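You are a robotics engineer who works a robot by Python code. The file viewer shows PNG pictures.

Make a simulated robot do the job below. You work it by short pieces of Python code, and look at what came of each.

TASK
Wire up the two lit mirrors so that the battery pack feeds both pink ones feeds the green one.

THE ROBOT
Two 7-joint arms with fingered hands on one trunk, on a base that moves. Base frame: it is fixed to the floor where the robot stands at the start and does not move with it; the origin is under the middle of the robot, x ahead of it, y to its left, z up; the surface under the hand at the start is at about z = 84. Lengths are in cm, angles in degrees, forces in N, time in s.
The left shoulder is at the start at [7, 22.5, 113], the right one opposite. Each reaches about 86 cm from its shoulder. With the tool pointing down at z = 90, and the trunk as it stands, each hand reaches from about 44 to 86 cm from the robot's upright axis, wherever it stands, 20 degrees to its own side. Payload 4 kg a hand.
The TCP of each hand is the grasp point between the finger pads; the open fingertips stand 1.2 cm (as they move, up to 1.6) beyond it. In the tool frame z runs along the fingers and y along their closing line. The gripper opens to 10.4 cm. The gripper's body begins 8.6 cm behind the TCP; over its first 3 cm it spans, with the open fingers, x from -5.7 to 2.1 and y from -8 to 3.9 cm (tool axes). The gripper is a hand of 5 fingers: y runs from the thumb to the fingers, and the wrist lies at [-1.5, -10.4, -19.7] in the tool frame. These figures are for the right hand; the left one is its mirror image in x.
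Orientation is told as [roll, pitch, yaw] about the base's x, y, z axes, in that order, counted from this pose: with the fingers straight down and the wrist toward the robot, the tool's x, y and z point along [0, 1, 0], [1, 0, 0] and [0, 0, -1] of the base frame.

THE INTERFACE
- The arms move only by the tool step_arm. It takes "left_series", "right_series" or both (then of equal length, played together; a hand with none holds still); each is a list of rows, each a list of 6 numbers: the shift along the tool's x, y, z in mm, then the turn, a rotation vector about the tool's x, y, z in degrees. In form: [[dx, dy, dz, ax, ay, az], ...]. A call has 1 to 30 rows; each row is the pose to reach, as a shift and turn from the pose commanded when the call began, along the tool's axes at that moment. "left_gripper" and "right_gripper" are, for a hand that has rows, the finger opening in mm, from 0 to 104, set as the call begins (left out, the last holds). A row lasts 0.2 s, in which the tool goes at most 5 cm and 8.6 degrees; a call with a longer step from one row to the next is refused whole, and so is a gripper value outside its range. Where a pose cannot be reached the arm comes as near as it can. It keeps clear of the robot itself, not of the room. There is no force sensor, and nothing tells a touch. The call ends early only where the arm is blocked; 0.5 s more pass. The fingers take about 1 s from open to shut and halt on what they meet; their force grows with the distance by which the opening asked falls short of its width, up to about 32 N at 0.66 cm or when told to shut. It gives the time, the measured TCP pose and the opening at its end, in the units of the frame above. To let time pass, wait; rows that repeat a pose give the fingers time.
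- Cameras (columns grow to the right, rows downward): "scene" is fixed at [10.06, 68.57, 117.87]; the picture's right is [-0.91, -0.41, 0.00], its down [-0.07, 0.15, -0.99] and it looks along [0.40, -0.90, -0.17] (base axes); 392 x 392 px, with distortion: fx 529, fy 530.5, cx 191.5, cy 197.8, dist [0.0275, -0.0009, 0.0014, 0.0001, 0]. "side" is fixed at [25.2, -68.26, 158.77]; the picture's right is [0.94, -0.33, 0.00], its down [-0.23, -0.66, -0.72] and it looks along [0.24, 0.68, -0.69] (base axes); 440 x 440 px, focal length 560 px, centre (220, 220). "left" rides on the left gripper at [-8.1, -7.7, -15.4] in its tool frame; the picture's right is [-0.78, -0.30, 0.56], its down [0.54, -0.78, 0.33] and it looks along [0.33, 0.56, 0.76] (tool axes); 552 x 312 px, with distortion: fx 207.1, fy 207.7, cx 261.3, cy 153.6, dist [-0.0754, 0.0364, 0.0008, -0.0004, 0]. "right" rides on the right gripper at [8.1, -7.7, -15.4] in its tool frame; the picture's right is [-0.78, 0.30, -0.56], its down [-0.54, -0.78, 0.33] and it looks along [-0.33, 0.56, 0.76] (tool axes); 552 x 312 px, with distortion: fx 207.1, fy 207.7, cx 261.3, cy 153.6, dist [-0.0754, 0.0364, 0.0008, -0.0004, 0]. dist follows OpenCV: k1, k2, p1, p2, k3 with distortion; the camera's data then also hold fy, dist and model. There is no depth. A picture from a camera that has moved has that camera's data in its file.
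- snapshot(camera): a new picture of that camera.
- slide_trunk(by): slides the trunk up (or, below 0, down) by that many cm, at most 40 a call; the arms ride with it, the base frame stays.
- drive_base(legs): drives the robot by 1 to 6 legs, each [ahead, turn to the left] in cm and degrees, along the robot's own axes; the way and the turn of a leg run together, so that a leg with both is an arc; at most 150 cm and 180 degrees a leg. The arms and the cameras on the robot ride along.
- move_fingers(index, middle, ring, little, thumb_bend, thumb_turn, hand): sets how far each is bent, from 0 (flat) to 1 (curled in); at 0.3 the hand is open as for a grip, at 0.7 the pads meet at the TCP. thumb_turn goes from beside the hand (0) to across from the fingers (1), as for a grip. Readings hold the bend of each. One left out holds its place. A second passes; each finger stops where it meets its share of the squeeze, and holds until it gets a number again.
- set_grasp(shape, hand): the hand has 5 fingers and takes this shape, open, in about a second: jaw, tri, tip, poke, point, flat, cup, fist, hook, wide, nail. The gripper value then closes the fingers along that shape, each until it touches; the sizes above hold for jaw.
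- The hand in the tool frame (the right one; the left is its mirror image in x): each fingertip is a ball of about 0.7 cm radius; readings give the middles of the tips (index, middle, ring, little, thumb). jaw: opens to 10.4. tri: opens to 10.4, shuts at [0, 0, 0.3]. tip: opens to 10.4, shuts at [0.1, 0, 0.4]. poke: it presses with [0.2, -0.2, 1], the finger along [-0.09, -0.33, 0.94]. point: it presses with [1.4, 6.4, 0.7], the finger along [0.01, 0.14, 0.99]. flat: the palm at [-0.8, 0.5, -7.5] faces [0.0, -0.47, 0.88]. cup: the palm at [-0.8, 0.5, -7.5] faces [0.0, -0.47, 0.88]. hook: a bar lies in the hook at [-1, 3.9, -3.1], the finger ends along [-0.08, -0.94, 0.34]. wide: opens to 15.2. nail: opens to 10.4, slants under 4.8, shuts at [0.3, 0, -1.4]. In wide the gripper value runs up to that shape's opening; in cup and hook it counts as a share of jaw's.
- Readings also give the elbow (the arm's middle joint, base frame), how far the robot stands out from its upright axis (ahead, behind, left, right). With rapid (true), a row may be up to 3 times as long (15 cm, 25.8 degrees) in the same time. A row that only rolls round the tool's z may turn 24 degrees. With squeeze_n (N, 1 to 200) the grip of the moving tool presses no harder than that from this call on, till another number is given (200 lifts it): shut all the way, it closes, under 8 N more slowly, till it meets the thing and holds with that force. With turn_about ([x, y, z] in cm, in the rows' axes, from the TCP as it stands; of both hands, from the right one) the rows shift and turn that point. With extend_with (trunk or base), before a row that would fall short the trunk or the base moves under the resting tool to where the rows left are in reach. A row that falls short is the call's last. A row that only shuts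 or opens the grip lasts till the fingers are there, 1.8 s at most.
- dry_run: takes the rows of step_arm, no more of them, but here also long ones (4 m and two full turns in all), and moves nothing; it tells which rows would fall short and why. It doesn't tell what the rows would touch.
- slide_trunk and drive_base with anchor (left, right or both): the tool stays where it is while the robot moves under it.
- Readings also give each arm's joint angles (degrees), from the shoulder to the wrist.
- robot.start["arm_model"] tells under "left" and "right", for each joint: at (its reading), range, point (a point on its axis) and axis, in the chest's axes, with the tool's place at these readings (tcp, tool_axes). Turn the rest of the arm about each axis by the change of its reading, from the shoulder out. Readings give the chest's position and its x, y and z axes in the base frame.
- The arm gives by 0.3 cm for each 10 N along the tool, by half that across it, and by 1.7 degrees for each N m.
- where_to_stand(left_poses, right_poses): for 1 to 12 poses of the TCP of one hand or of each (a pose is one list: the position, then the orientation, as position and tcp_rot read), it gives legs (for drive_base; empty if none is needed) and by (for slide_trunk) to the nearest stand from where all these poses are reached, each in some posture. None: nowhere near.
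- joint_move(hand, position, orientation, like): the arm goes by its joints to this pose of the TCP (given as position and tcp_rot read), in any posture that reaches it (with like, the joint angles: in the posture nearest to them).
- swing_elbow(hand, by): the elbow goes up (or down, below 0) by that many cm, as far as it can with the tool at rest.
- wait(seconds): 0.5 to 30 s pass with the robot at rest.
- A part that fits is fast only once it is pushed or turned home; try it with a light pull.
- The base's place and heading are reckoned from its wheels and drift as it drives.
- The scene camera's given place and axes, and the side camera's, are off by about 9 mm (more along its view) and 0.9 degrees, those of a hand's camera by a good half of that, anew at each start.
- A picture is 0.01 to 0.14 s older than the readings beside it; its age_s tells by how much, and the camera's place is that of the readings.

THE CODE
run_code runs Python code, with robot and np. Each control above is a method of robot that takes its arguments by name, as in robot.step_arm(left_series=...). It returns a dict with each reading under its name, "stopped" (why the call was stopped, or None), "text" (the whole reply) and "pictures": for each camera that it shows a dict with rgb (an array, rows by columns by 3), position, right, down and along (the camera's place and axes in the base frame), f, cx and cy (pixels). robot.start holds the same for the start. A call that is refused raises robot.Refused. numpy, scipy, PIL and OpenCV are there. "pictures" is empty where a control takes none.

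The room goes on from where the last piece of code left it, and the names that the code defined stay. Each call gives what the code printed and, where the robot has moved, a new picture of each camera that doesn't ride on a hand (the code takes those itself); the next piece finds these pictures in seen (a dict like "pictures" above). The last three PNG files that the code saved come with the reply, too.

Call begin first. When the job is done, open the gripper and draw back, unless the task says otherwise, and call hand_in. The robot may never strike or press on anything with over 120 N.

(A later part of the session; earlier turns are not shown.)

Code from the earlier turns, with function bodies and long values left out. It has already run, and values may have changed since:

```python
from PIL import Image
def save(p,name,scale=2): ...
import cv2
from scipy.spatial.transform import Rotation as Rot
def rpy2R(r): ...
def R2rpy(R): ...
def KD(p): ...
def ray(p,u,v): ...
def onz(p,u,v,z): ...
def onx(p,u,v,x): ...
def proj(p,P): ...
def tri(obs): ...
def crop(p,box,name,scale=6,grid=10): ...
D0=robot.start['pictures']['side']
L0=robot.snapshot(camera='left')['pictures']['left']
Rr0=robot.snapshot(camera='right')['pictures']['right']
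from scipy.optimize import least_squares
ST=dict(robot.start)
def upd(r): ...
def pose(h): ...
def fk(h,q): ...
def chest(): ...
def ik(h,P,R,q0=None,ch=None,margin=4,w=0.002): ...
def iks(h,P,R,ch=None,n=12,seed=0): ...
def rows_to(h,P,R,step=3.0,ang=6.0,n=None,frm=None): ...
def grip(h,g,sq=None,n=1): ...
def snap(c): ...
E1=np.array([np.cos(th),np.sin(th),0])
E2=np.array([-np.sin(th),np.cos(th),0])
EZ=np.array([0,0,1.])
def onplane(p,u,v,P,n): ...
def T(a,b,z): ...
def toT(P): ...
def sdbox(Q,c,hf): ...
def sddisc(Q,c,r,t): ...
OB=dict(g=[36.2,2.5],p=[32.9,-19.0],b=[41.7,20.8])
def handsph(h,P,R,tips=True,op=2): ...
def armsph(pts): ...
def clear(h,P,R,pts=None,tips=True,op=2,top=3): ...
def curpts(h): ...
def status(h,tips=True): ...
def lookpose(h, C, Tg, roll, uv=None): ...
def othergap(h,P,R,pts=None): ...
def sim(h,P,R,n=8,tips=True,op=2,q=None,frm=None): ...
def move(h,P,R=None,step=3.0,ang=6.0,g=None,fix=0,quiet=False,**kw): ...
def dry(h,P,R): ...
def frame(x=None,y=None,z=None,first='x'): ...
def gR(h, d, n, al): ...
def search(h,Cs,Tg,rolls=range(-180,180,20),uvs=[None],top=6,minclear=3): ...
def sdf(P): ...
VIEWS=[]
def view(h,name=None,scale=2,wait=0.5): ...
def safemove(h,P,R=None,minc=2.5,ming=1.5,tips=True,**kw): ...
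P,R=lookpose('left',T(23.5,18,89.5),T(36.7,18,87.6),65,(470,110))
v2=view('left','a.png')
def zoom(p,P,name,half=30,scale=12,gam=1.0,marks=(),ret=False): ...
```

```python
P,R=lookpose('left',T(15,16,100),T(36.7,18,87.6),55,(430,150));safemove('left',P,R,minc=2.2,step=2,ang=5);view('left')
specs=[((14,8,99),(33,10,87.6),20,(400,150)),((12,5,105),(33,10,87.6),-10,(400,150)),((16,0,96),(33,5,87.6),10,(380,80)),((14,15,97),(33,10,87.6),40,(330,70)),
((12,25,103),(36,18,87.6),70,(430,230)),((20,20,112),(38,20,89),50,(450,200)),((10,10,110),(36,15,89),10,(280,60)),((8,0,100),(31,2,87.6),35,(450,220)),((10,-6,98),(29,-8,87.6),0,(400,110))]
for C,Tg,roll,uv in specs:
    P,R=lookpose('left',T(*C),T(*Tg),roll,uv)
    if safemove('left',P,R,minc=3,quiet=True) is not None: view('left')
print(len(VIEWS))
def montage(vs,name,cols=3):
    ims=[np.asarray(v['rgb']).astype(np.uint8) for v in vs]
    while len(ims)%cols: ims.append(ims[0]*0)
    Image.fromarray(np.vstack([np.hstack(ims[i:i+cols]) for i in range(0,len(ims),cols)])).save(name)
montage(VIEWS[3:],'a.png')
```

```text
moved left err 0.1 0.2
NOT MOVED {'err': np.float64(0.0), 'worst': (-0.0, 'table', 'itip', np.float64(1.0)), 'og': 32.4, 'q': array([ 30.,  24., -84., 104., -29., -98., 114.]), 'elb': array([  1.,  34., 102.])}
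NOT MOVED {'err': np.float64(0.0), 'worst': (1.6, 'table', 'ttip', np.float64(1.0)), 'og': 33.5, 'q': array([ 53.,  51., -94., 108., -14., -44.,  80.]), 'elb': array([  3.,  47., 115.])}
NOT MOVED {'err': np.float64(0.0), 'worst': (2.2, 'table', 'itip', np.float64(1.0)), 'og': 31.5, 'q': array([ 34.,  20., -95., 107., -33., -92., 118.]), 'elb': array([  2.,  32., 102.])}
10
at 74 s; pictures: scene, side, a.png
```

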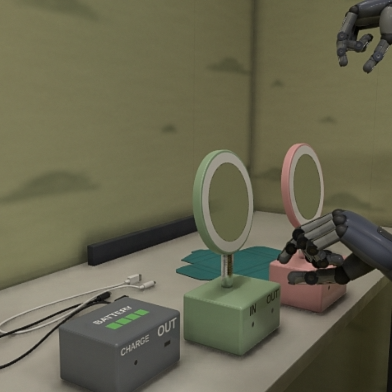

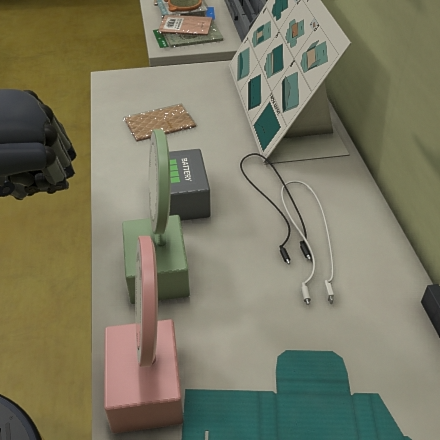

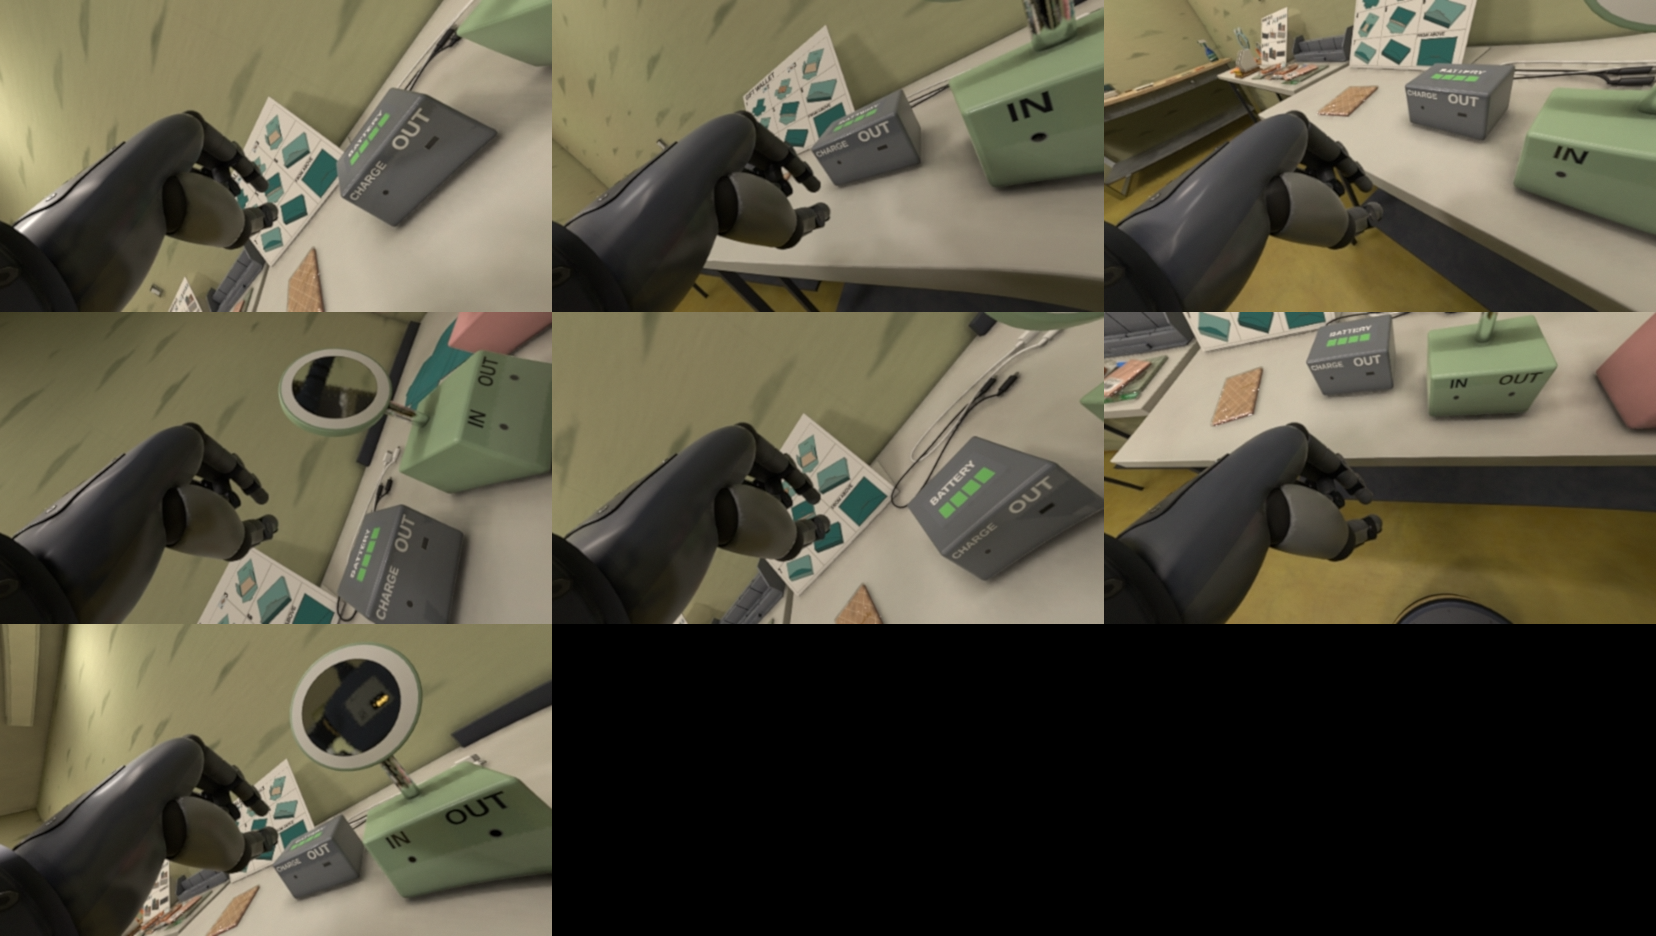

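```python
specs=[((7,-6,103),(29,-8,87.6),25,(420,140)),((8,-14,100),(28,-19,87.6),25,(430,130)),((8,-5,108),(30,-5,87.6),20,(330,70))]
for C,Tg,roll,uv in specs:
    P,R=lookpose('left',T(*C),T(*Tg),roll,uv)
    if safemove('left',P,R,minc=3,quiet=True) is not None: view('left')
safemove('left',T(20,42,110),rpy2R([0,-15,0]));status('left')
n0=len(VIEWS)
specs=[((8,-12,112),(29,-10,87.6),-20,(150,120)),((8,-10,101),(29,-10,87.6),-25,(130,130)),((10,-18,98),(28,-19,87.6),-45,(110,130)),((8,-22,102),(29,-12,87.6),-60,(120,220)),((8,-5,105),(29,-8,87.6),0,(150,150)),
((8,0,110),(31,2,87.6),-15,(240,60)),((12,3,99),(31,2,87.6),-30,(120,120)),((12,10,106),(34,12,87.6),-40,(110,200)),((14,14,102),(35,14,87.6),-10,(150,100)),((14,8,113),(36,14,88),-30,(170,150))]
for C,Tg,roll,uv in specs:
    P,R=lookpose('right',T(*C),T(*Tg),roll,uv)
    if safemove('right',P,R,minc=3,quiet=True) is not None: view('right')
montage(VIEWS[10:],'a.png');status('right')
```

```text
moved left err 0.24 0.5
left P [ 27.37  37.37 109.86] T [ 19.88  41.84 109.86] rpy [-0.1, -14.5, 0.0] op 0.85 q [41.4, 92.7, -46.2, 127.9, 49.1, -46.9, 54.1] elb [-13.68, 55.34, 129.12] [(25.1, 'table', 'ttip'), (27.7, 'bbox', 'itip'), (33.5, 'gdisc', 'index')]
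NOT MOVED {'err': np.float64(6.51), 'worst': (6.3, 'pdisc', 'itip', np.float64(0.38)), 'og': 40.0, 'q': array([ 100.,   41., -146.,  143., -163.,   93.,  -40.]), 'elb': array([ 10., -44., 131.])}
NOT MOVED {'err': np.float64(10.75), 'worst': (4.5, 'pdisc', 'itip', np.float64(0.38)), 'og': 40.8, 'q': array([ -41.,    3.,   16.,  136., -163.,   28., -171.]), 'elb': array([-35., -25., 102.])}
NOT MOVED {'err': np.float64(10.87), 'worst': (3.5, 'pdisc', 'itip', np.float64(0.5)), 'og': 45.5, 'q': array([ -40.,   21.,   25.,  134., -163.,   27., -171.]), 'elb': array([-33., -35., 104.])}
NOT MOVED {'err': np.float64(8.84), 'worst': (2.7, 'pdisc', 'little', np.float64(0.75)), 'og': 47.6, 'q': array([ 117.,  112., -146.,  134., -150.,   -7., -171.]), 'elb': array([-24., -54., 122.])}
NOT MOVED {'err': np.float64(7.06), 'worst': (5.8, 'pdisc', 'itip', np.float64(0.38)), 'og': 35.7, 'q': array([  87.,    7., -146.,  132., -140.,  114.,   21.]), 'elb': array([ 18., -25., 125.])}
NOT MOVED {'err': np.float64(3.38), 'worst': (6.7, 'pdisc', 'little', np.float64(0.38)), 'og': 29.2, 'q': array([  53.,   38.,  -97.,  138., -163.,   95.,  -57.]), 'elb': array([  7., -41., 112.])}
NOT MOVED {'err': np.float64(3.21), 'worst': (2.6, 'pbox', 'itip', np.float64(1.0)), 'og': 31.5, 'q': array([  88.,   -0., -146.,  117., -145.,  114.,  -19.]), 'elb': array([ 18., -21., 125.])}
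NOT MOVED {'err': np.float64(1.12), 'worst': (3.9, 'gdisc', 'itip', np.float64(1.0)), 'og': 22.5, 'q': array([  97.,   -1., -137.,  117., -161.,  109.,  -44.]), 'elb': array([ 18., -21., 131.])}
NOT MOVED {'err': np.float64(1.51), 'worst': (3.8, 'table', 'ttip', np.float64(1.0)), 'og': 22.3, 'q': array([  66.,    5., -114.,  102., -163.,  112.,  -37.]), 'elb': array([ 15., -24., 114.])}
right P [ 27.78  -2.18 100.76] T [ 27.7    3.06 100.76] rpy [1.1, -18.9, 1.5] op 2.35 q [77.6, 25.2, -102.7, 122.0, -164.6, 90.5, -77.7] elb [14.79, -34.75, 121.18] [(4.3, 'gdisc', 'little'), (6.4, 'gstem', 'itip'), (8.9, 'pdisc', 'fore')]
at 87 s; pictures: scene, side, a.png
```

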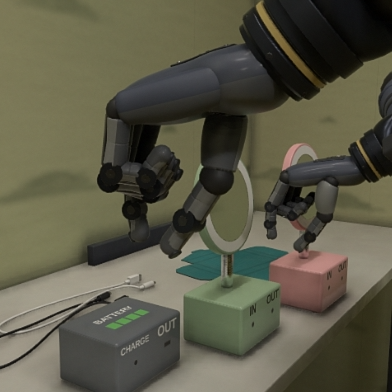

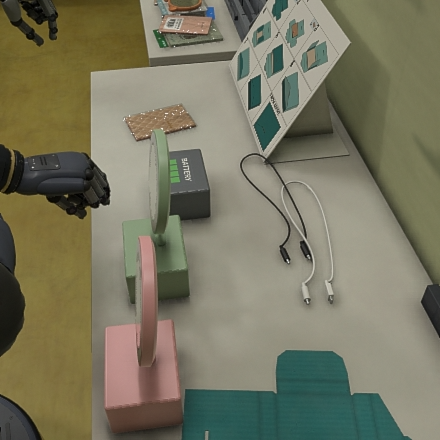

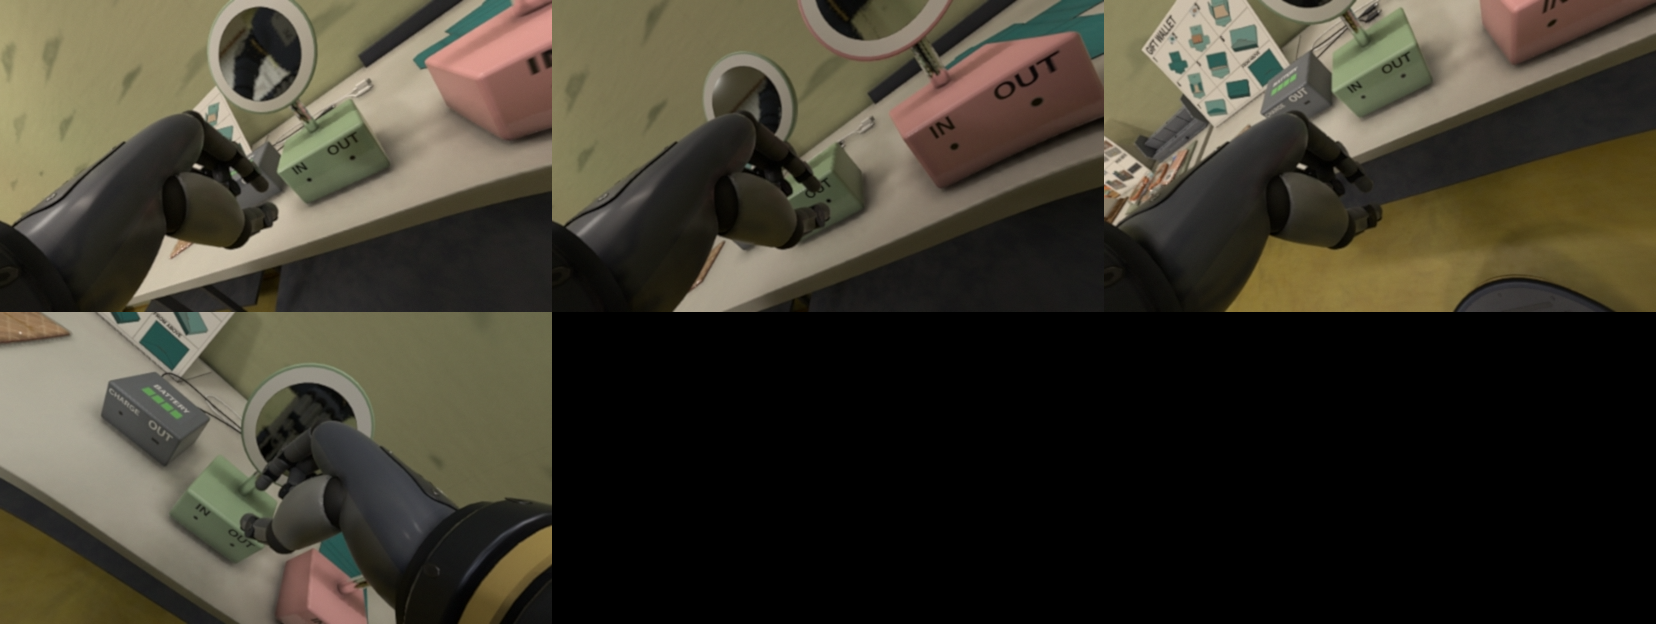

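```python
def fkw(h,q):
    c,C=chest();p,r,pts=fk(h,q);return C@p+c,C@r,(C@pts.T).T+c
def jsim(h,q1,n=20):
    q0=np.array(ST[h+'_joint angles']);w=(99,);og=99
    for t in np.linspace(0,1,n):
        p,r,pts=fkw(h,q0+(np.array(q1)-q0)*t);c=clear(h,p,r,pts)[0]+(round(t,2),);og=min(og,othergap(h,p,r,pts))
        if c<w:w=c
    return w,og
def jmove(h,P,R,q):
    r=upd(robot.joint_move(hand=h,position=[float(x) for x in P],orientation=[float(x) for x in R2rpy(R)],like=[float(x) for x in q]));status(h);return r
P,R=pose('right')
safemove('right',P+[-5,-5,12],rpy2R([5,-5,0]));status('right')
safemove('right',np.array([22,-20,128]),rpy2R([15,-15,10]));status('right')
q=np.array(ST['right_joint angles'])
for qq in [np.r_[q[:5],15,q[6]], np.r_[95,60,-100,110,-100,15,-150]]:
    p,r,pts=fkw('right',qq);print(p,R2rpy(r),jsim('right',qq),clear('right',p,r,pts))
```

```text
moved right err 0.12 0.5
right P [ 22.67  -7.14 112.73] T [ 23.61  -2.77 112.73] rpy [4.6, -5.1, 0.4] op 2.35 q [90.4, 37.7, -83.9, 134.3, -127.7, 93.5, -85.6] elb [12.35, -41.57, 128.77] [(8.6, 'gdisc', 'index'), (9.2, 'pdisc', 'little'), (18.1, 'gstem', 'itip')]
moved right err 0.31 0.2
right P [ 22.28 -20.12 127.96] T [ 25.66 -15.59 127.96] rpy [14.9, -14.8, 10.1] op 2.35 q [97.3, 74.7, -62.6, 133.7, -96.7, 70.0, -123.0] elb [-4.87, -53.68, 130.68] [(15.6, 'pdisc', 'itip'), (21.7, 'gdisc', 'itip'), (25.1, 'rwall', 'elbow')]
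[ 18.59  -9.09 144.7 ] [ 47.45 -54.2   19.61] ((15.7, 'pdisc', 'itip', np.float64(0.0)), 39.8) [(25.1, 'rwall', 'elbow'), (30.6, 'pdisc', 'fore'), (34.4, 'gdisc', 'ttip')]
[ 36.09 -12.08 115.73] [ 20.3  -29.36  29.3 ] ((4.1, 'gdisc', 'ttip', np.float64(1.0)), 41.9) [(4.1, 'gdisc', 'ttip'), (6.2, 'pdisc', 'palm'), (18.4, 'gstem', 'ttip')]
at 91 s; pictures: scene, side
```

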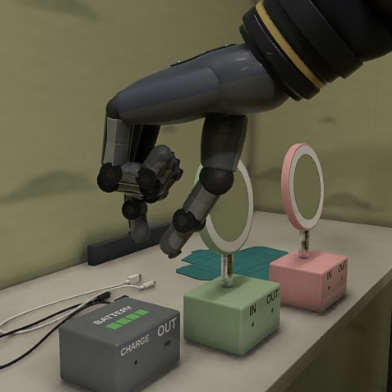

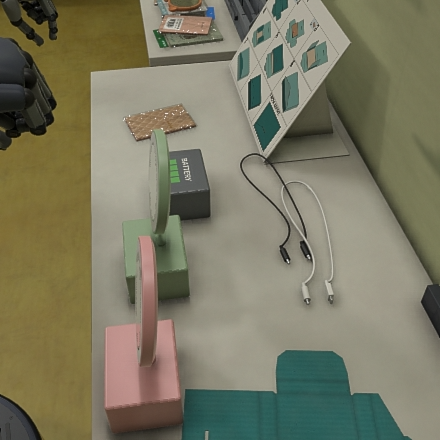

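```python
q=np.array(ST['right_joint angles']);qa=np.r_[q[:5],15,q[6]]
p,r,_=fkw('right',qa);jmove('right',p,r,qa)
q=np.array(ST['right_joint angles']);qb=np.r_[q[:4],q[4]+180,-q[5],q[6]+180]
print(qb,jsim('right',qb))
p,r=pose('right');jmove('right',p,r,qb)
```

```text
right P [ 18.56  -9.12 144.68] T [ 19.94  -5.48 144.68] rpy [47.6, -53.8, 19.4] op 2.35 q [104.6, 75.1, -69.9, 133.4, -96.3, 13.8, -121.9] elb [-5.64, -53.88, 131.3] [(24.9, 'rwall', 'elbow'), (30.7, 'pdisc', 'flange'), (34.3, 'gdisc', 'ttip')]
[104.6  75.1 -69.9 133.4  83.7 -13.8  58.1] ((24.6, 'pdisc', 'cam', np.float64(0.63)), 40.0)
right P [ 18.57  -9.06 144.69] T [ 19.94  -5.42 144.69] rpy [47.6, -53.9, 19.1] op 2.35 q [99.4, 75.0, -64.9, 133.9, 82.1, -14.7, 58.7] elb [-5.32, -54.05, 130.76] [(25.1, 'rwall', 'elbow'), (30.7, 'pdisc', 'flange'), (34.3, 'gdisc', 'ttip')]
at 97 s; pictures: scene, side
```

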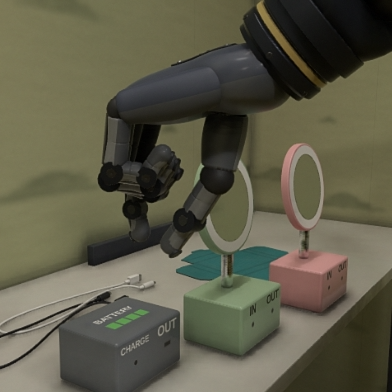

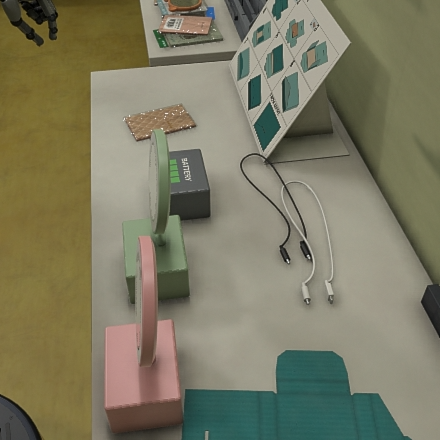

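```python
safemove('right',T(17,-12,120),rpy2R([0,-15,0]));status('right')
n0=len(VIEWS)
specs=[((8,-12,112),(29,-10,87.6),-20,(150,120)),((8,-10,101),(29,-10,87.6),-25,(130,130)),((8,-18,98),(28,-19,87.6),-45,(110,130)),((6,-22,102),(29,-12,87.6),-60,(120,220)),((6,-5,105),(29,-8,87.6),0,(150,150)),
((8,0,110),(31,2,87.6),-15,(240,60)),((10,3,99),(31,2,87.6),-30,(120,120)),((10,10,106),(34,12,87.6),-40,(110,200)),((12,14,104),(35,14,87.6),-10,(150,100)),((12,8,113),(36,14,88),-30,(170,150))]
for C,Tg,roll,uv in specs:
    P,R=lookpose('right',T(*C),T(*Tg),roll,uv)
    if safemove('right',P,R,minc=3,quiet=True) is not None: view('right')
montage(VIEWS[n0:],'a.png');status('right')
```

```text
NOT MOVED {'err': np.float64(5.48), 'worst': (15.0, 'pdisc', 'itip', np.float64(1.0)), 'og': 33.7, 'q': array([  93.,   42.,  -62.,  143.,   67., -114.,   88.]), 'elb': array([ 11., -43., 131.])}
right P [ 18.57  -9.06 144.69] T [ 19.94  -5.42 144.69] rpy [47.6, -53.9, 19.1] op 2.35 q [99.4, 75.0, -64.9, 133.9, 82.1, -14.7, 58.7] elb [-5.32, -54.05, 130.76] [(25.1, 'rwall', 'elbow'), (30.7, 'pdisc', 'flange'), (34.3, 'gdisc', 'ttip')]
NOT MOVED {'err': np.float64(9.71), 'worst': (10.4, 'pbox', 'itip', np.float64(1.0)), 'og': 37.1, 'q': array([-19., -22.,   3., 143., -22., -70.,  -1.]), 'elb': array([-23., -10.,  99.])}
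NOT MOVED {'err': np.float64(10.28), 'worst': (4.8, 'pbox', 'itip', np.float64(1.0)), 'og': 39.2, 'q': array([-65., 146.,   8., 143.,   2., -90., 159.]), 'elb': array([ 11., -41., 138.])}
NOT MOVED {'err': np.float64(7.6), 'worst': (6.8, 'pbox', 'itip', np.float64(1.0)), 'og': 40.4, 'q': array([  68.,   60., -141.,  133.,  -40., -112.,  113.]), 'elb': array([  1., -50., 120.])}
NOT MOVED {'err': np.float64(1.99), 'worst': (5.3, 'pdisc', 'itip', np.float64(1.0)), 'og': 39.6, 'q': array([  88.,   78., -146.,  133.,  -79.,  -57.,  114.]), 'elb': array([ -8., -55., 126.])}
NOT MOVED {'err': np.float64(11.82), 'worst': (10.0, 'pbox', 'itip', np.float64(1.0)), 'og': 35.2, 'q': array([   9.,   37.,  -77.,  133.,  -49., -114.,  117.]), 'elb': array([-10., -41., 101.])}
NOT MOVED {'err': np.float64(7.28), 'worst': (11.8, 'table', 'itip', np.float64(1.0)), 'og': 29.2, 'q': array([ 100.,   12., -143.,  138.,   28.,  -74.,  171.]), 'elb': array([ 17., -28., 132.])}
NOT MOVED {'err': np.float64(8.46), 'worst': (4.0, 'pbox', 'itip', np.float64(1.0)), 'og': 30.4, 'q': array([  89.,   -3., -146.,  118.,   39., -114.,  163.]), 'elb': array([ 18., -20., 126.])}
NOT MOVED {'err': np.float64(4.21), 'worst': (5.8, 'gdisc', 'itip', np.float64(1.0)), 'og': 22.5, 'q': array([  64.,   17., -108.,  119.,  -22., -114.,   95.]), 'elb': array([ 14., -30., 114.])}
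NOT MOVED {'err': np.float64(5.92), 'worst': (6.3, 'table', 'itip', np.float64(1.0)), 'og': 19.8, 'q': array([  87.,   -9., -133.,  107.,   45., -102.,  168.]), 'elb': array([ 17., -16., 125.])}
NOT MOVED {'err': np.float64(2.19), 'worst': (6.1, 'gdisc', 'ring', np.float64(1.0)), 'og': 20.7, 'q': array([  83.,   22., -109.,  125.,   16.,  -95.,  110.]), 'elb': array([ 16., -33., 124.])}
Traceback (most recent call last):
  File "code22", line 9, in <module>
    montage(VIEWS[n0:],'a.png');status('right')
    ~~~~~~~^^^^^^^^^^^^^^^^^^^^
  File "code18", line 12, in montage
    Image.fromarray(np.vstack([np.hstack(ims[i:i+cols]) for i in range(0,len(ims),cols)])).save(name)
                    ~~~~~~~~~^^^^^^^^^^^^^^^^^^^^^^^^^^^^^^^^^^^^^^^^^^^^^^^^^^^^^^^^^^^^
ValueError: need at least one array to concatenate
at 97 s; pictures: none, as the robot has not moved
```

```python
NL=len(VIEWS)
from scipy import ndimage as ndi
def gray(p): return np.asarray(p['rgb']).astype(float).mean(2)
def blob(p,uv,rad,dark=True,search=14):
    g=gray(p);H,W=g.shape;u,v=uv
    if not(3<u<W-3 and 3<v<H-3): return None
    s=max(rad/1.4,1.0)
    Lg=ndi.gaussian_laplace(np.log(g+8),s)*s*s
    u0,u1,v0,v1=int(max(u-search,0)),int(min(u+search+1,W)),int(max(v-search,0)),int(min(v+search+1,H))
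    yy,xx=np.mgrid[v0:v1,u0:u1]
    sc=Lg[v0:v1,u0:u1]*np.exp(-((xx-u)**2+(yy-v)**2)/(2*(search*.8)**2))
    j,i=np.unravel_index(sc.argmax(),sc.shape);cu,cv=i+u0,j+v0
    yy,xx=np.mgrid[0:H,0:W]
    for it in range(3):
        rr=np.hypot(xx-cu,yy-cv);ring=(rr>rad*1.5+2)&(rr<rad*1.5+4);m=rr<=rad*1.5+2
        bg=np.median(g[ring]);lo=g[m].min();w=np.clip((bg-g)/(bg-lo+1e-6)-.25,0,.5)*m
        if w.sum()==0:return None
        cu,cv=(w*xx).sum()/w.sum(),(w*yy).sum()/w.sum()
    return cu,cv,(bg-lo)/bg
SK=dict(bOUT=T(36.7,17.7,87.6),bCH=T(36.7,24,87.6),gIN=T(31.2,5.3,87.5),gOUT=T(31.2,-1,87.5),pIN=T(27.9,-16.2,87.5),pOUT=T(27.9,-22.6,87.5))
def detect(vs,SK,name,search=12):
    obs=[];tiles=[]
    for p in vs:
        for k,P in SK.items():
            dz=(P-p['position'])@p['along']
            if dz<3: continue
            w=(P-p['position']);
            if (w@p['along'])/np.linalg.norm(w)<.5: continue
            uv=proj(p,P)[0]
            rad=(.55 if k=='bOUT' else .27)*207/dz*1.1
            b=blob(p,uv,rad,search=search)
            if b is None: continue
            obs.append([p['id'],k,b[0],b[1],b[2]])
            im=cv2.getRectSubPix(np.ascontiguousarray(p['rgb']).astype(np.uint8),(41,41),(float(b[0]),float(b[1])));im=cv2.resize(im,(164,164),interpolation=cv2.INTER_CUBIC)
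            cv2.circle(im,(82,82),1,(255,0,0),-1);cv2.putText(im,f"{len(obs)-1}:{p['id']} {k}",(2,12),0,.45,(255,255,0));tiles.append({'rgb':im})
    montage(tiles,name,9);return obs
obsL=detect(VIEWS[:13],SK,'a.png')
r=upd(robot.drive_base(legs=[[-16,0]]));upd(robot.wait(seconds=1));print(ST['robot x, y, heading'],ST['chest position'])
```

```text
[-37.87, 0.46, -0.4] [-37.85, 0.17, 128.44]
at 100 s; pictures: scene, side, a.png
```

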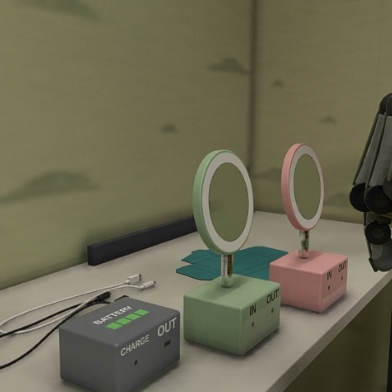

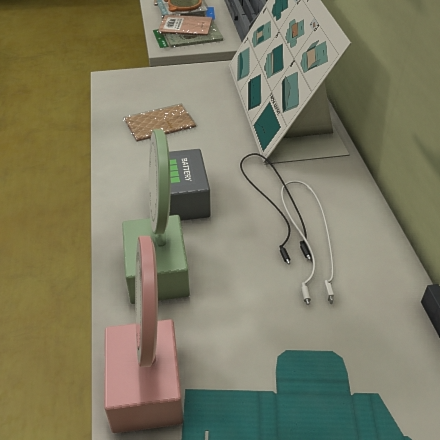

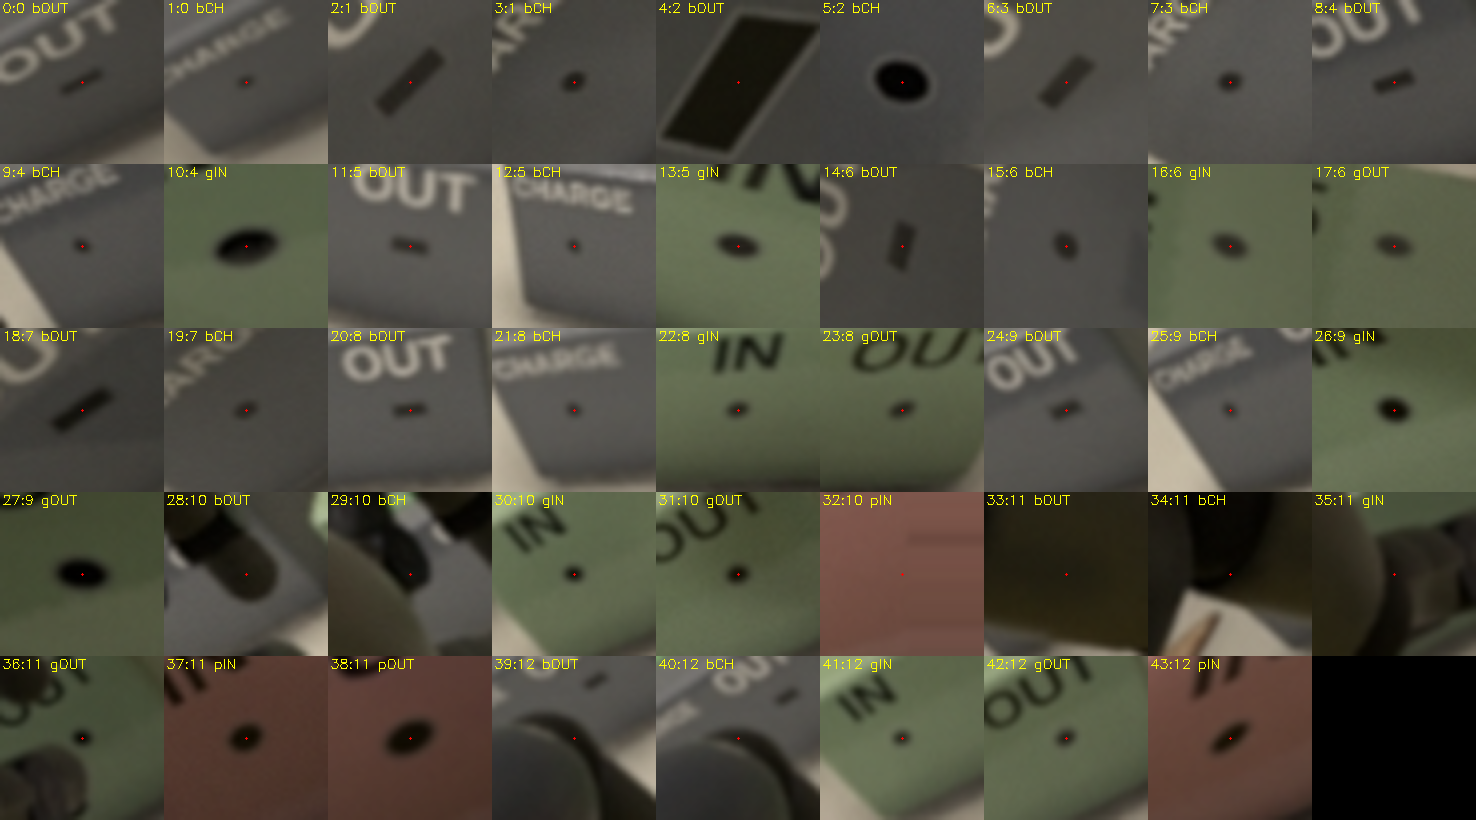

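```python
bad={28,29,32,33,34,35,38,39,40}
obsL=[o for i,o in enumerate(obsL) if i not in bad]
COR={'left':np.zeros(6),'right':np.zeros(6)}
def corr(p,c=None):
    if 'hand' not in p: return p
    if c is None:c=COR[p['hand']]
    M=np.stack([p['right'],p['down'],p['along']],1);q=dict(p)
    q['position']=p['position']+M@c[:3];M2=M@Rot.from_rotvec(c[3:6],degrees=True).as_matrix()
    q['right'],q['down'],q['along']=M2.T;q.pop('hand');return q
def BA(groups,fixed=False):
    # groups: list of obs lists, each with own landmarks
    keys=sorted({(gi,o[1]) for gi,g in enumerate(groups) for o in g})
    x0=np.r_[COR['left'],COR['right'],np.concatenate([SK[k] for _,k in keys])]
    def f(x,det=False):
        r=[]
        for gi,g in enumerate(groups):
            for o in g:
                p=VIEWS[o[0]];c=x[:6] if p['hand']=='left' else x[6:12]
                if fixed:c=COR[p['hand']]
                i=keys.index((gi,o[1]));P=x[12+3*i:15+3*i]
                e=proj(corr(p,c),P)[0]-o[2:4];dz=(P-p['position'])@p['along']
                r.append(e if det else e/np.hypot(.4,.05*207/dz))
        if det:return np.array(r)
        return np.r_[np.concatenate(r),x[:12]/np.array([.4,.4,.4,.5,.5,.5]*2),(x[12:]-x0[12:])/5]
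    s=least_squares(f,x0,loss='soft_l1')
    cov=np.linalg.inv(s.jac.T@s.jac);sd=np.sqrt(np.diag(cov))
    e=f(s.x,True);print('rms px',np.sqrt((e**2).mean()),'max',np.abs(e).max());print('L',s.x[:6],sd[:6]);print('R',s.x[6:12],sd[6:12])
    out={k:s.x[12+3*i:15+3*i] for i,k in enumerate(keys)}
    for i,k in enumerate(keys):print(k,toT(out[k]),sd[12+3*i:15+3*i])
    return s.x,out,e
x,out,e=BA([obsL]);print(np.c_[[o[0] for o in obsL],e].round(1).tolist())
safemove('right',T(17,-12,120),rpy2R([0,-15,0]));status('right')
n0=len(VIEWS)
for C,Tg,roll,uv in specs:
    P,R=lookpose('right',T(*C),T(*Tg),roll,uv)
    if safemove('right',P,R,minc=3,quiet=True) is not None: view('right')
status('right');montage(VIEWS[n0:],'a.png')
```

```text
rms px 0.4773207299059206 max 1.5346543601552867
L [ 0.16  0.08  1.31  0.42 -0.41 -0.24] [0.11 0.07 0.04 0.13 0.13 0.1 ]
R [ 0.  0. -0. -0.  0. -0.] [0.4 0.4 0.4 0.5 0.5 0.5]
(0, 'bCH') [37.34 24.04 87.89] [0.07 0.05 0.07]
(0, 'bOUT') [37.42 17.61 87.92] [0.07 0.05 0.06]
(0, 'gIN') [31.29  5.62 87.93] [0.07 0.05 0.07]
(0, 'gOUT') [31.4  -0.77 87.93] [0.06 0.05 0.07]
(0, 'pIN') [ 28.23 -16.15  87.93] [0.17 0.11 0.14]
[[0.0, 0.3, -0.1], [0.0, 0.3, -0.2], [1.0, 0.3, 0.4], [1.0, 0.2, 0.5], [2.0, -0.0, -1.1], [2.0, -0.3, -0.2], [3.0, -1.5, 0.3], [3.0, -1.2, 0.3], [4.0, 0.3, 0.5], [4.0, 0.5, 0.5], [4.0, 0.6, 1.1], [5.0, 0.2, -0.6], [5.0, 0.3, -0.6], [5.0, -0.3, -1.2], [6.0, 0.3, -0.7], [6.0, 0.5, -0.6], [6.0, -0.2, -0.4], [6.0, -0.3, -0.2], [7.0, -0.8, 0.6], [7.0, -0.5, 0.2], [8.0, 0.1, -0.1], [8.0, -0.0, -0.0], [8.0, -0.1, -0.4], [8.0, -0.1, -0.4], [9.0, -0.1, 0.4], [9.0, -0.0, 0.4], [9.0, -0.1, 0.6], [9.0, 0.2, 0.9], [10.0, 0.1, -0.1], [10.0, 0.3, -0.1], [11.0, -0.3, 0.2], [11.0, 0.0, -0.1], [12.0, 0.1, -0.1], [12.0, -0.1, 0.0], [12.0, -0.0, 0.1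]]
moved right err 0.18 0.2
right P [ 14.56 -14.89 120.12] T [ 17.09 -11.9  120.12] rpy [0.1, -15.0, 0.1] op 2.35 q [100.9, 49.5, -85.1, 127.3, 52.8, -84.7, 78.1] elb [-8.74, -46.43, 132.66] [(15.1, 'pdisc', 'itip'), (19.9, 'gdisc', 'itip'), (26.8, 'pstem', 'itip')]
right P [ 26.27  -1.95 101.17] T [ 26.17   3.01 101.17] rpy [1.1, -21.2, 0.5] op 2.35 q [74.0, 22.0, -92.0, 95.2, 15.8, -71.8, 87.5] elb [-1.39, -33.36, 119.87] [(6.0, 'gdisc', 'ring'), (7.9, 'gstem', 'itip'), (9.3, 'pdisc', 'little')]
at 127 s; pictures: scene, side, a.png
```

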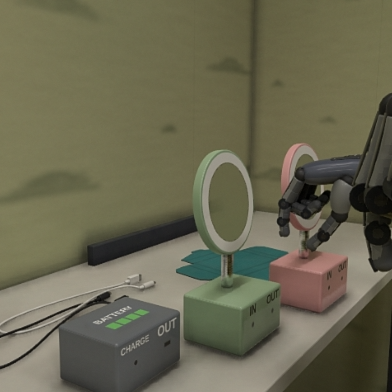

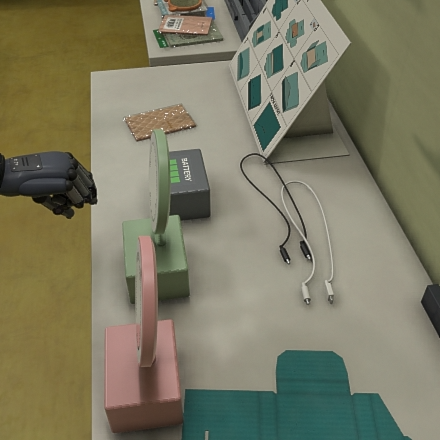

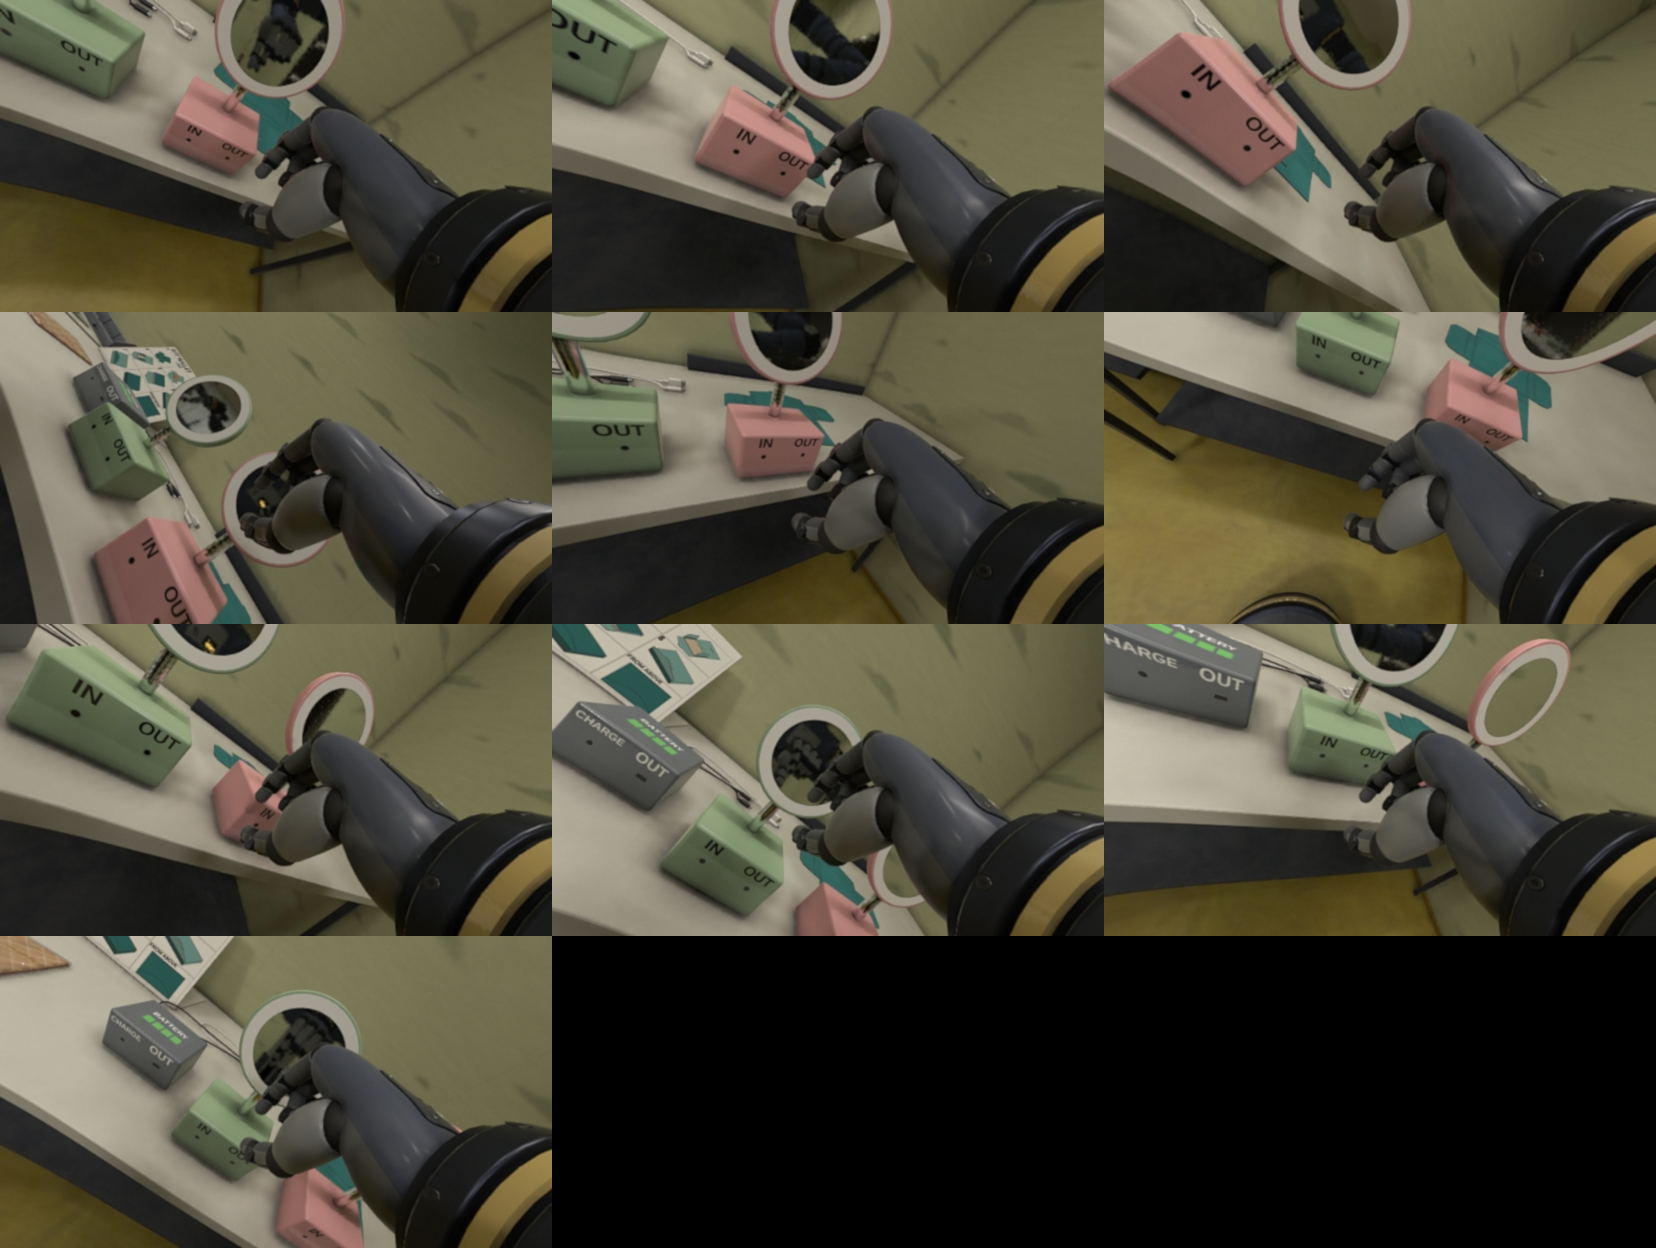

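```python
COR['left']=x[:6].copy()
for (g,k),P in out.items():SK[k]=P
SK['pOUT']=SK['pIN']-6.4*E2
obsR=detect(VIEWS[n0:],SK,'a.png',search=10)
```

```text
at 127 s; pictures: a.png
```

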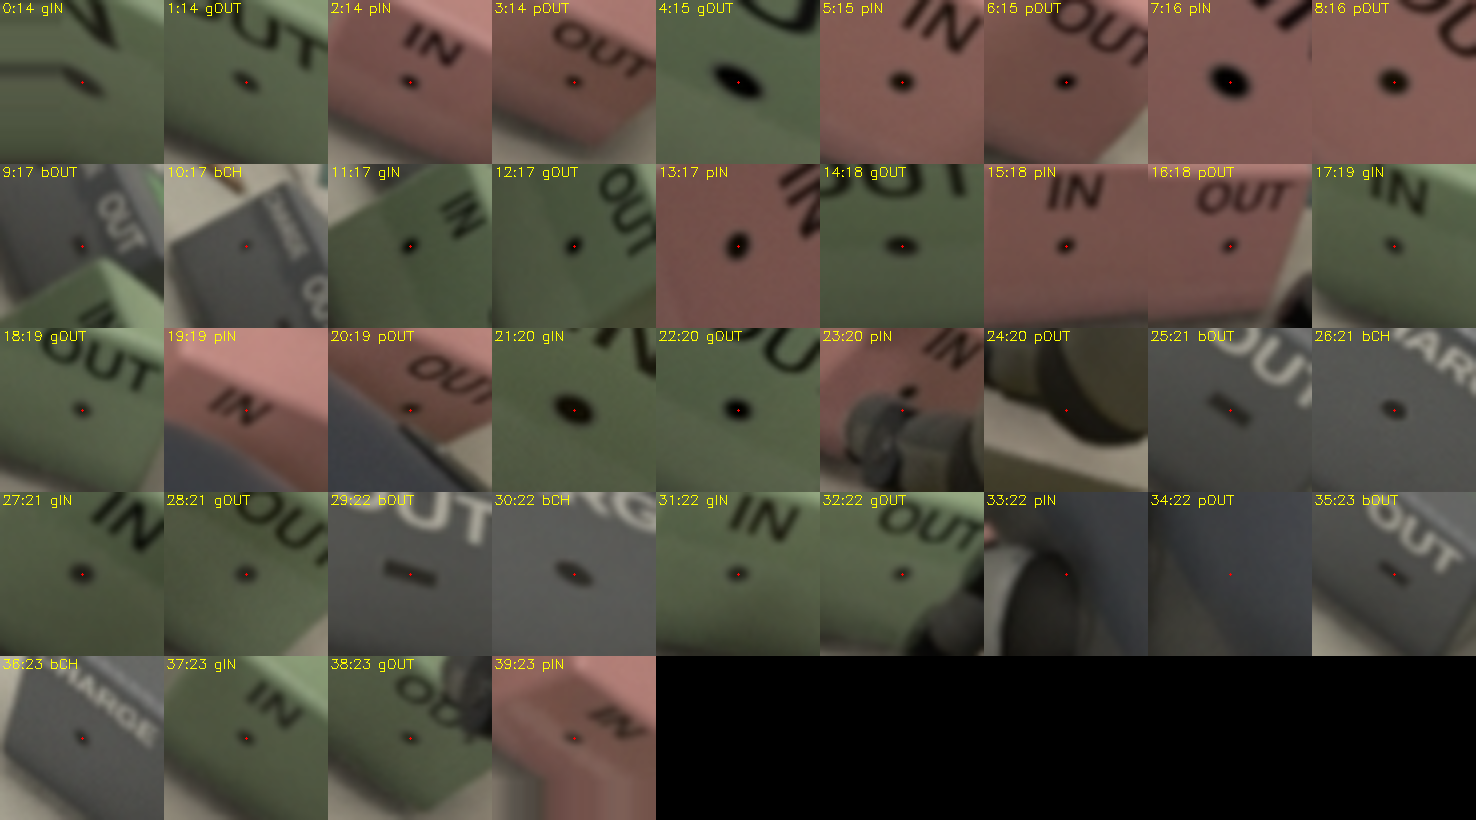

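```python
bad={0,9,19,20,23,24,33,34}
obsR=[o for i,o in enumerate(obsR) if i not in bad]
x,out,e=BA([obsL,obsR])
COR['left']=x[:6].copy();COR['right']=x[6:12].copy()
c2=corr(v2)
for u,v in [(491.5,80),(471.7,110.3),(488.7,114.3),(513,82)]: print(toT(onplane(c2,u,v,out[(0,'bOUT')],E1)))
# battery bottom corners
print(toT(onplane(c2,467,298,out[(0,'bOUT')],E1)),toT(onplane(c2,341,222,out[(0,'bOUT')],E1)))
print('plugs',[toT(tri([(corr(L0|{'hand':'left'}),*a),(corr(Rr0|{'hand':'right'}),*b),(D0,*c)])[0]) for a,b,c in [((490,99),(167,142),(307.5,303)),((477,81),(178,133),(331,299)),((430,127),(134,119),(288.5,262))]])
def rect(p,P0,ax,ay,w,h,s,name=None,gam=1):
    # plane-rectified picture, centred on P0, s px per cm
    X,Y=np.meshgrid((np.arange(int(w*s))-w*s/2)/s,(np.arange(int(h*s))-h*s/2)/s)
    Q=P0+X.reshape(-1,1)*ax+Y.reshape(-1,1)*ay
    uv=proj(corr(p),Q).astype(np.float32).reshape(X.shape+(2,))
    im=cv2.remap(np.ascontiguousarray(p['rgb']).astype(np.uint8),uv[...,0],uv[...,1],cv2.INTER_CUBIC)
    im=np.clip((im/255.)**gam*255,0,255).astype(np.uint8)
    if name:Image.fromarray(im).save(name)
    return im
a=rect(v2,out[(0,'bOUT')],-E2,-EZ,3,2,200,gam=.6);b=rect(v2,out[(0,'bCH')],-E2,-EZ,3,2,200,gam=.6);c=rect(VIEWS[4],out[(0,'gIN')],-E2,-EZ,3,2,200,gam=.6);d=rect(VIEWS[16],out[(1,'pIN')],-E2,-EZ,3,2,200,gam=.6)
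Image.fromarray(np.vstack([np.hstack([a,b]),np.hstack([c,d])])).save('a.png')
```

```text
rms px 0.4233272846224916 max 1.5349677828778567
L [ 0.16  0.08  1.31  0.42 -0.41 -0.24] [0.11 0.07 0.04 0.13 0.13 0.1 ]
R [ 0.27  0.36  0.38 -0.13  0.03  0.2 ] [0.11 0.11 0.05 0.17 0.15 0.12]
(0, 'bCH') [37.34 24.04 87.89] [0.07 0.05 0.07]
(0, 'bOUT') [37.42 17.61 87.92] [0.07 0.05 0.06]
(0, 'gIN') [31.29  5.62 87.93] [0.07 0.05 0.07]
(0, 'gOUT') [31.4  -0.77 87.93] [0.06 0.05 0.07]
(0, 'pIN') [ 28.23 -16.15  87.93] [0.17 0.11 0.14]
(1, 'bCH') [37.45 24.03 88.03] [0.17 0.08 0.13]
(1, 'bOUT') [37.7  17.69 87.92] [0.32 0.07 0.23]
(1, 'gIN') [31.37  5.65 88.07] [0.09 0.06 0.09]
(1, 'gOUT') [31.5  -0.71 88.04] [0.08 0.05 0.07]
(1, 'pIN') [ 28.29 -15.94  88.07] [0.09 0.06 0.09]
(1, 'pOUT') [ 28.29 -22.36  87.99] [0.15 0.11 0.14]
[37.42 17.05 88.18]
[37.42 18.32 88.17]
[37.42 18.34 87.62]
[37.42 17.04 87.61]
[37.42 26.93 84.35] [37.42 26.8  91.09]
plugs [array([60.16, -8.27, 84.94]), array([63.97, -8.49, 85.48]), array([59.12,  0.92, 85.02])]
at 127 s; pictures: a.png
```

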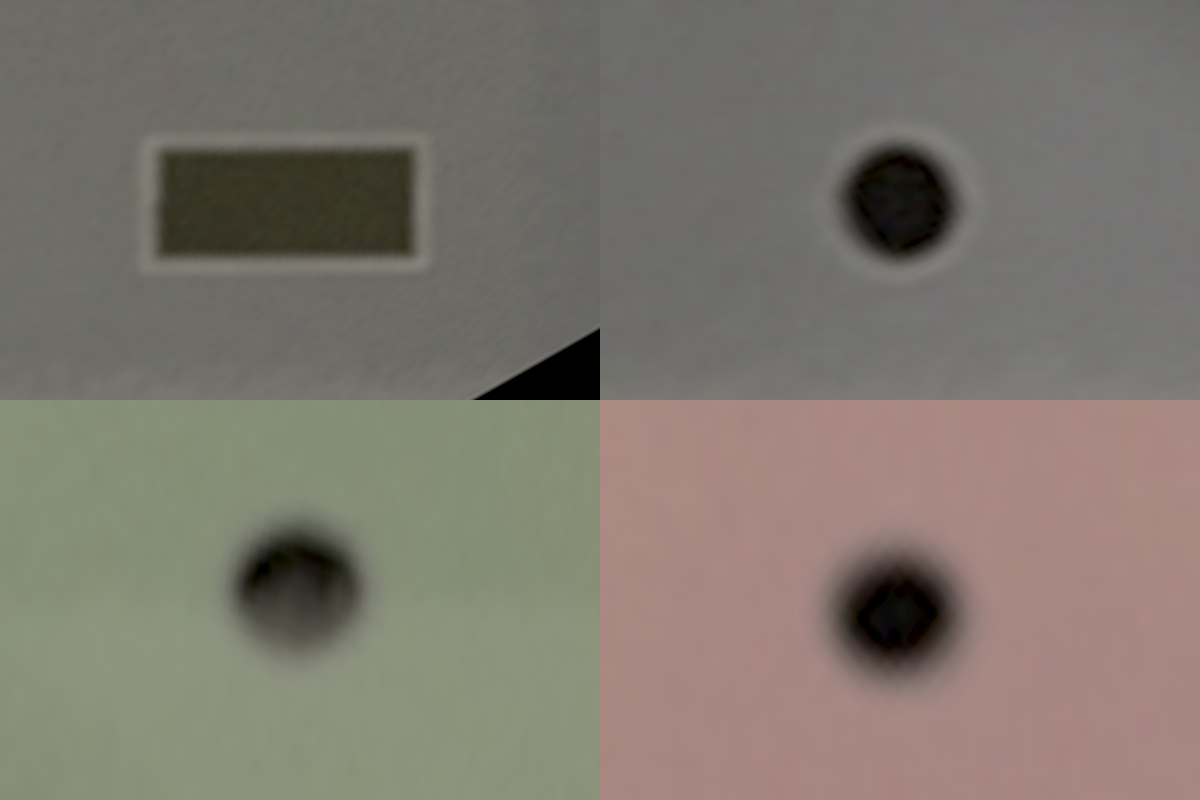

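```python
for (g,k),P in out.items():
    if g==1: SK[k]=P
ZT=84.4
OB.update(g=[36.4,2.5],p=[33.3,-19.1],b=[42.5,20.8])
def elbows(h,P,R,ch):
    c,C=ch;s=c+C@np.array([6.98,22.5 if h=='left' else -22.5,0]);w=P+R@np.array([1.5 if h=='left' else -1.5,-10.44,-19.72])
    L1,L2=33.07,30.9;D=np.linalg.norm(w-s)
    if D>L1+L2-1.5: return None
    u=(w-s)/D;a=(L1**2-L2**2+D*D)/(2*D);r=np.sqrt(L1**2-a*a)
    up=EZ-u*(u@EZ);up/=np.linalg.norm(up);o=np.cross(up,u)*(1 if h=='left' else -1)
    out=[]
    for ph in [-30,0,30,60]:
        e=s+a*u+r*(np.cos(np.radians(ph))*o+np.sin(np.radians(ph))*up)
        pts=np.zeros((7,3));pts[1]=s;pts[3]=e;pts[5]=w
        out.append([c_[0] for c_ in clear(h,P,R,pts,top=12) if c_[2] in('up','fore','elbow','wrist')][0])
    return round(D),out
R=gR('left',T(0.25,-1,0),-EZ,35)
for a,b,hd in [(0,0,0),(5,10,0),(5,15,-11),(10,15,-11),(10,20,-11),(10,20,-30),(5,20,-30),(5,25,-30)]:
    for z in [128,136]:
        ch=(T(a,b,z),Rot.from_euler('z',hd,degrees=True).as_matrix())
        print(a,b,hd,z,elbows('left',T(59.5,-5,85.3),R,ch),elbows('left',T(58,4,85.3),gR('left',T(0.4,-1,0),-EZ,35),ch))
print(toT(ST['chest position']))
```

```text
0 0 0 128 (55, [-2.4, -1.3, -0.9, -1.3]) (51, [0.1, 0.5, 0.5, 0.3])
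0 0 0 136 (59, [-4.0, -2.7, -2.1, -2.2]) (55, [-0.2, 0.2, 0.3, 0.1])
5 10 0 128 (55, [-0.1, 0.9, 1.0, -0.0]) (50, [0.9, 0.9, 0.9, 0.7])
5 10 0 136 (60, [-1.7, -0.7, -0.4, -1.0]) (55, [0.6, 0.9, 0.9, 0.6])
5 15 -11 128 (55, [1.1, 2.1, 2.4, 1.1]) (49, [0.9, 0.9, 0.9, 0.9])
5 15 -11 136 (59, [-0.1, 0.9, 1.0, 0.2]) (54, [0.9, 0.9, 0.9, 0.9])
10 15 -11 128 (52, [2.2, 3.3, 3.4, 2.7]) (46, [0.9, 0.9, 0.9, 0.9])
10 15 -11 136 (56, [1.5, 2.6, 3.0, 2.0]) (51, [0.9, 0.9, 0.9, 0.9])
10 20 -11 128 (55, [2.2, 3.1, 3.2, 2.0]) (49, [0.9, 0.9, 0.9, 0.9])
10 20 -11 136 (60, [1.3, 2.1, 2.1, 1.0]) (54, [0.9, 0.9, 0.9, 0.9])
10 20 -30 128 (49, [3.4, 3.4, 3.4, 3.4]) (43, [0.9, 0.9, 0.9, 0.9])
10 20 -30 136 (54, [3.1, 3.4, 3.4, 3.4]) (49, [0.9, 0.9, 0.9, 0.9])
5 20 -30 128 (52, [2.7, 3.4, 3.4, 3.1]) (46, [0.9, 0.9, 0.9, 0.9])
5 20 -30 136 (56, [1.9, 3.0, 3.3, 2.4]) (51, [0.9, 0.9, 0.9, 0.9])
5 25 -30 128 (55, [2.5, 3.4, 3.4, 2.4]) (49, [0.9, 0.9, 0.9, 0.9])
5 25 -30 136 (60, [1.7, 2.4, 2.5, 1.4]) (54, [0.9, 0.9, 0.9, 0.9])
[-37.17  -6.82 128.53]
at 127 s; pictures: none, as the robot has not moved
```

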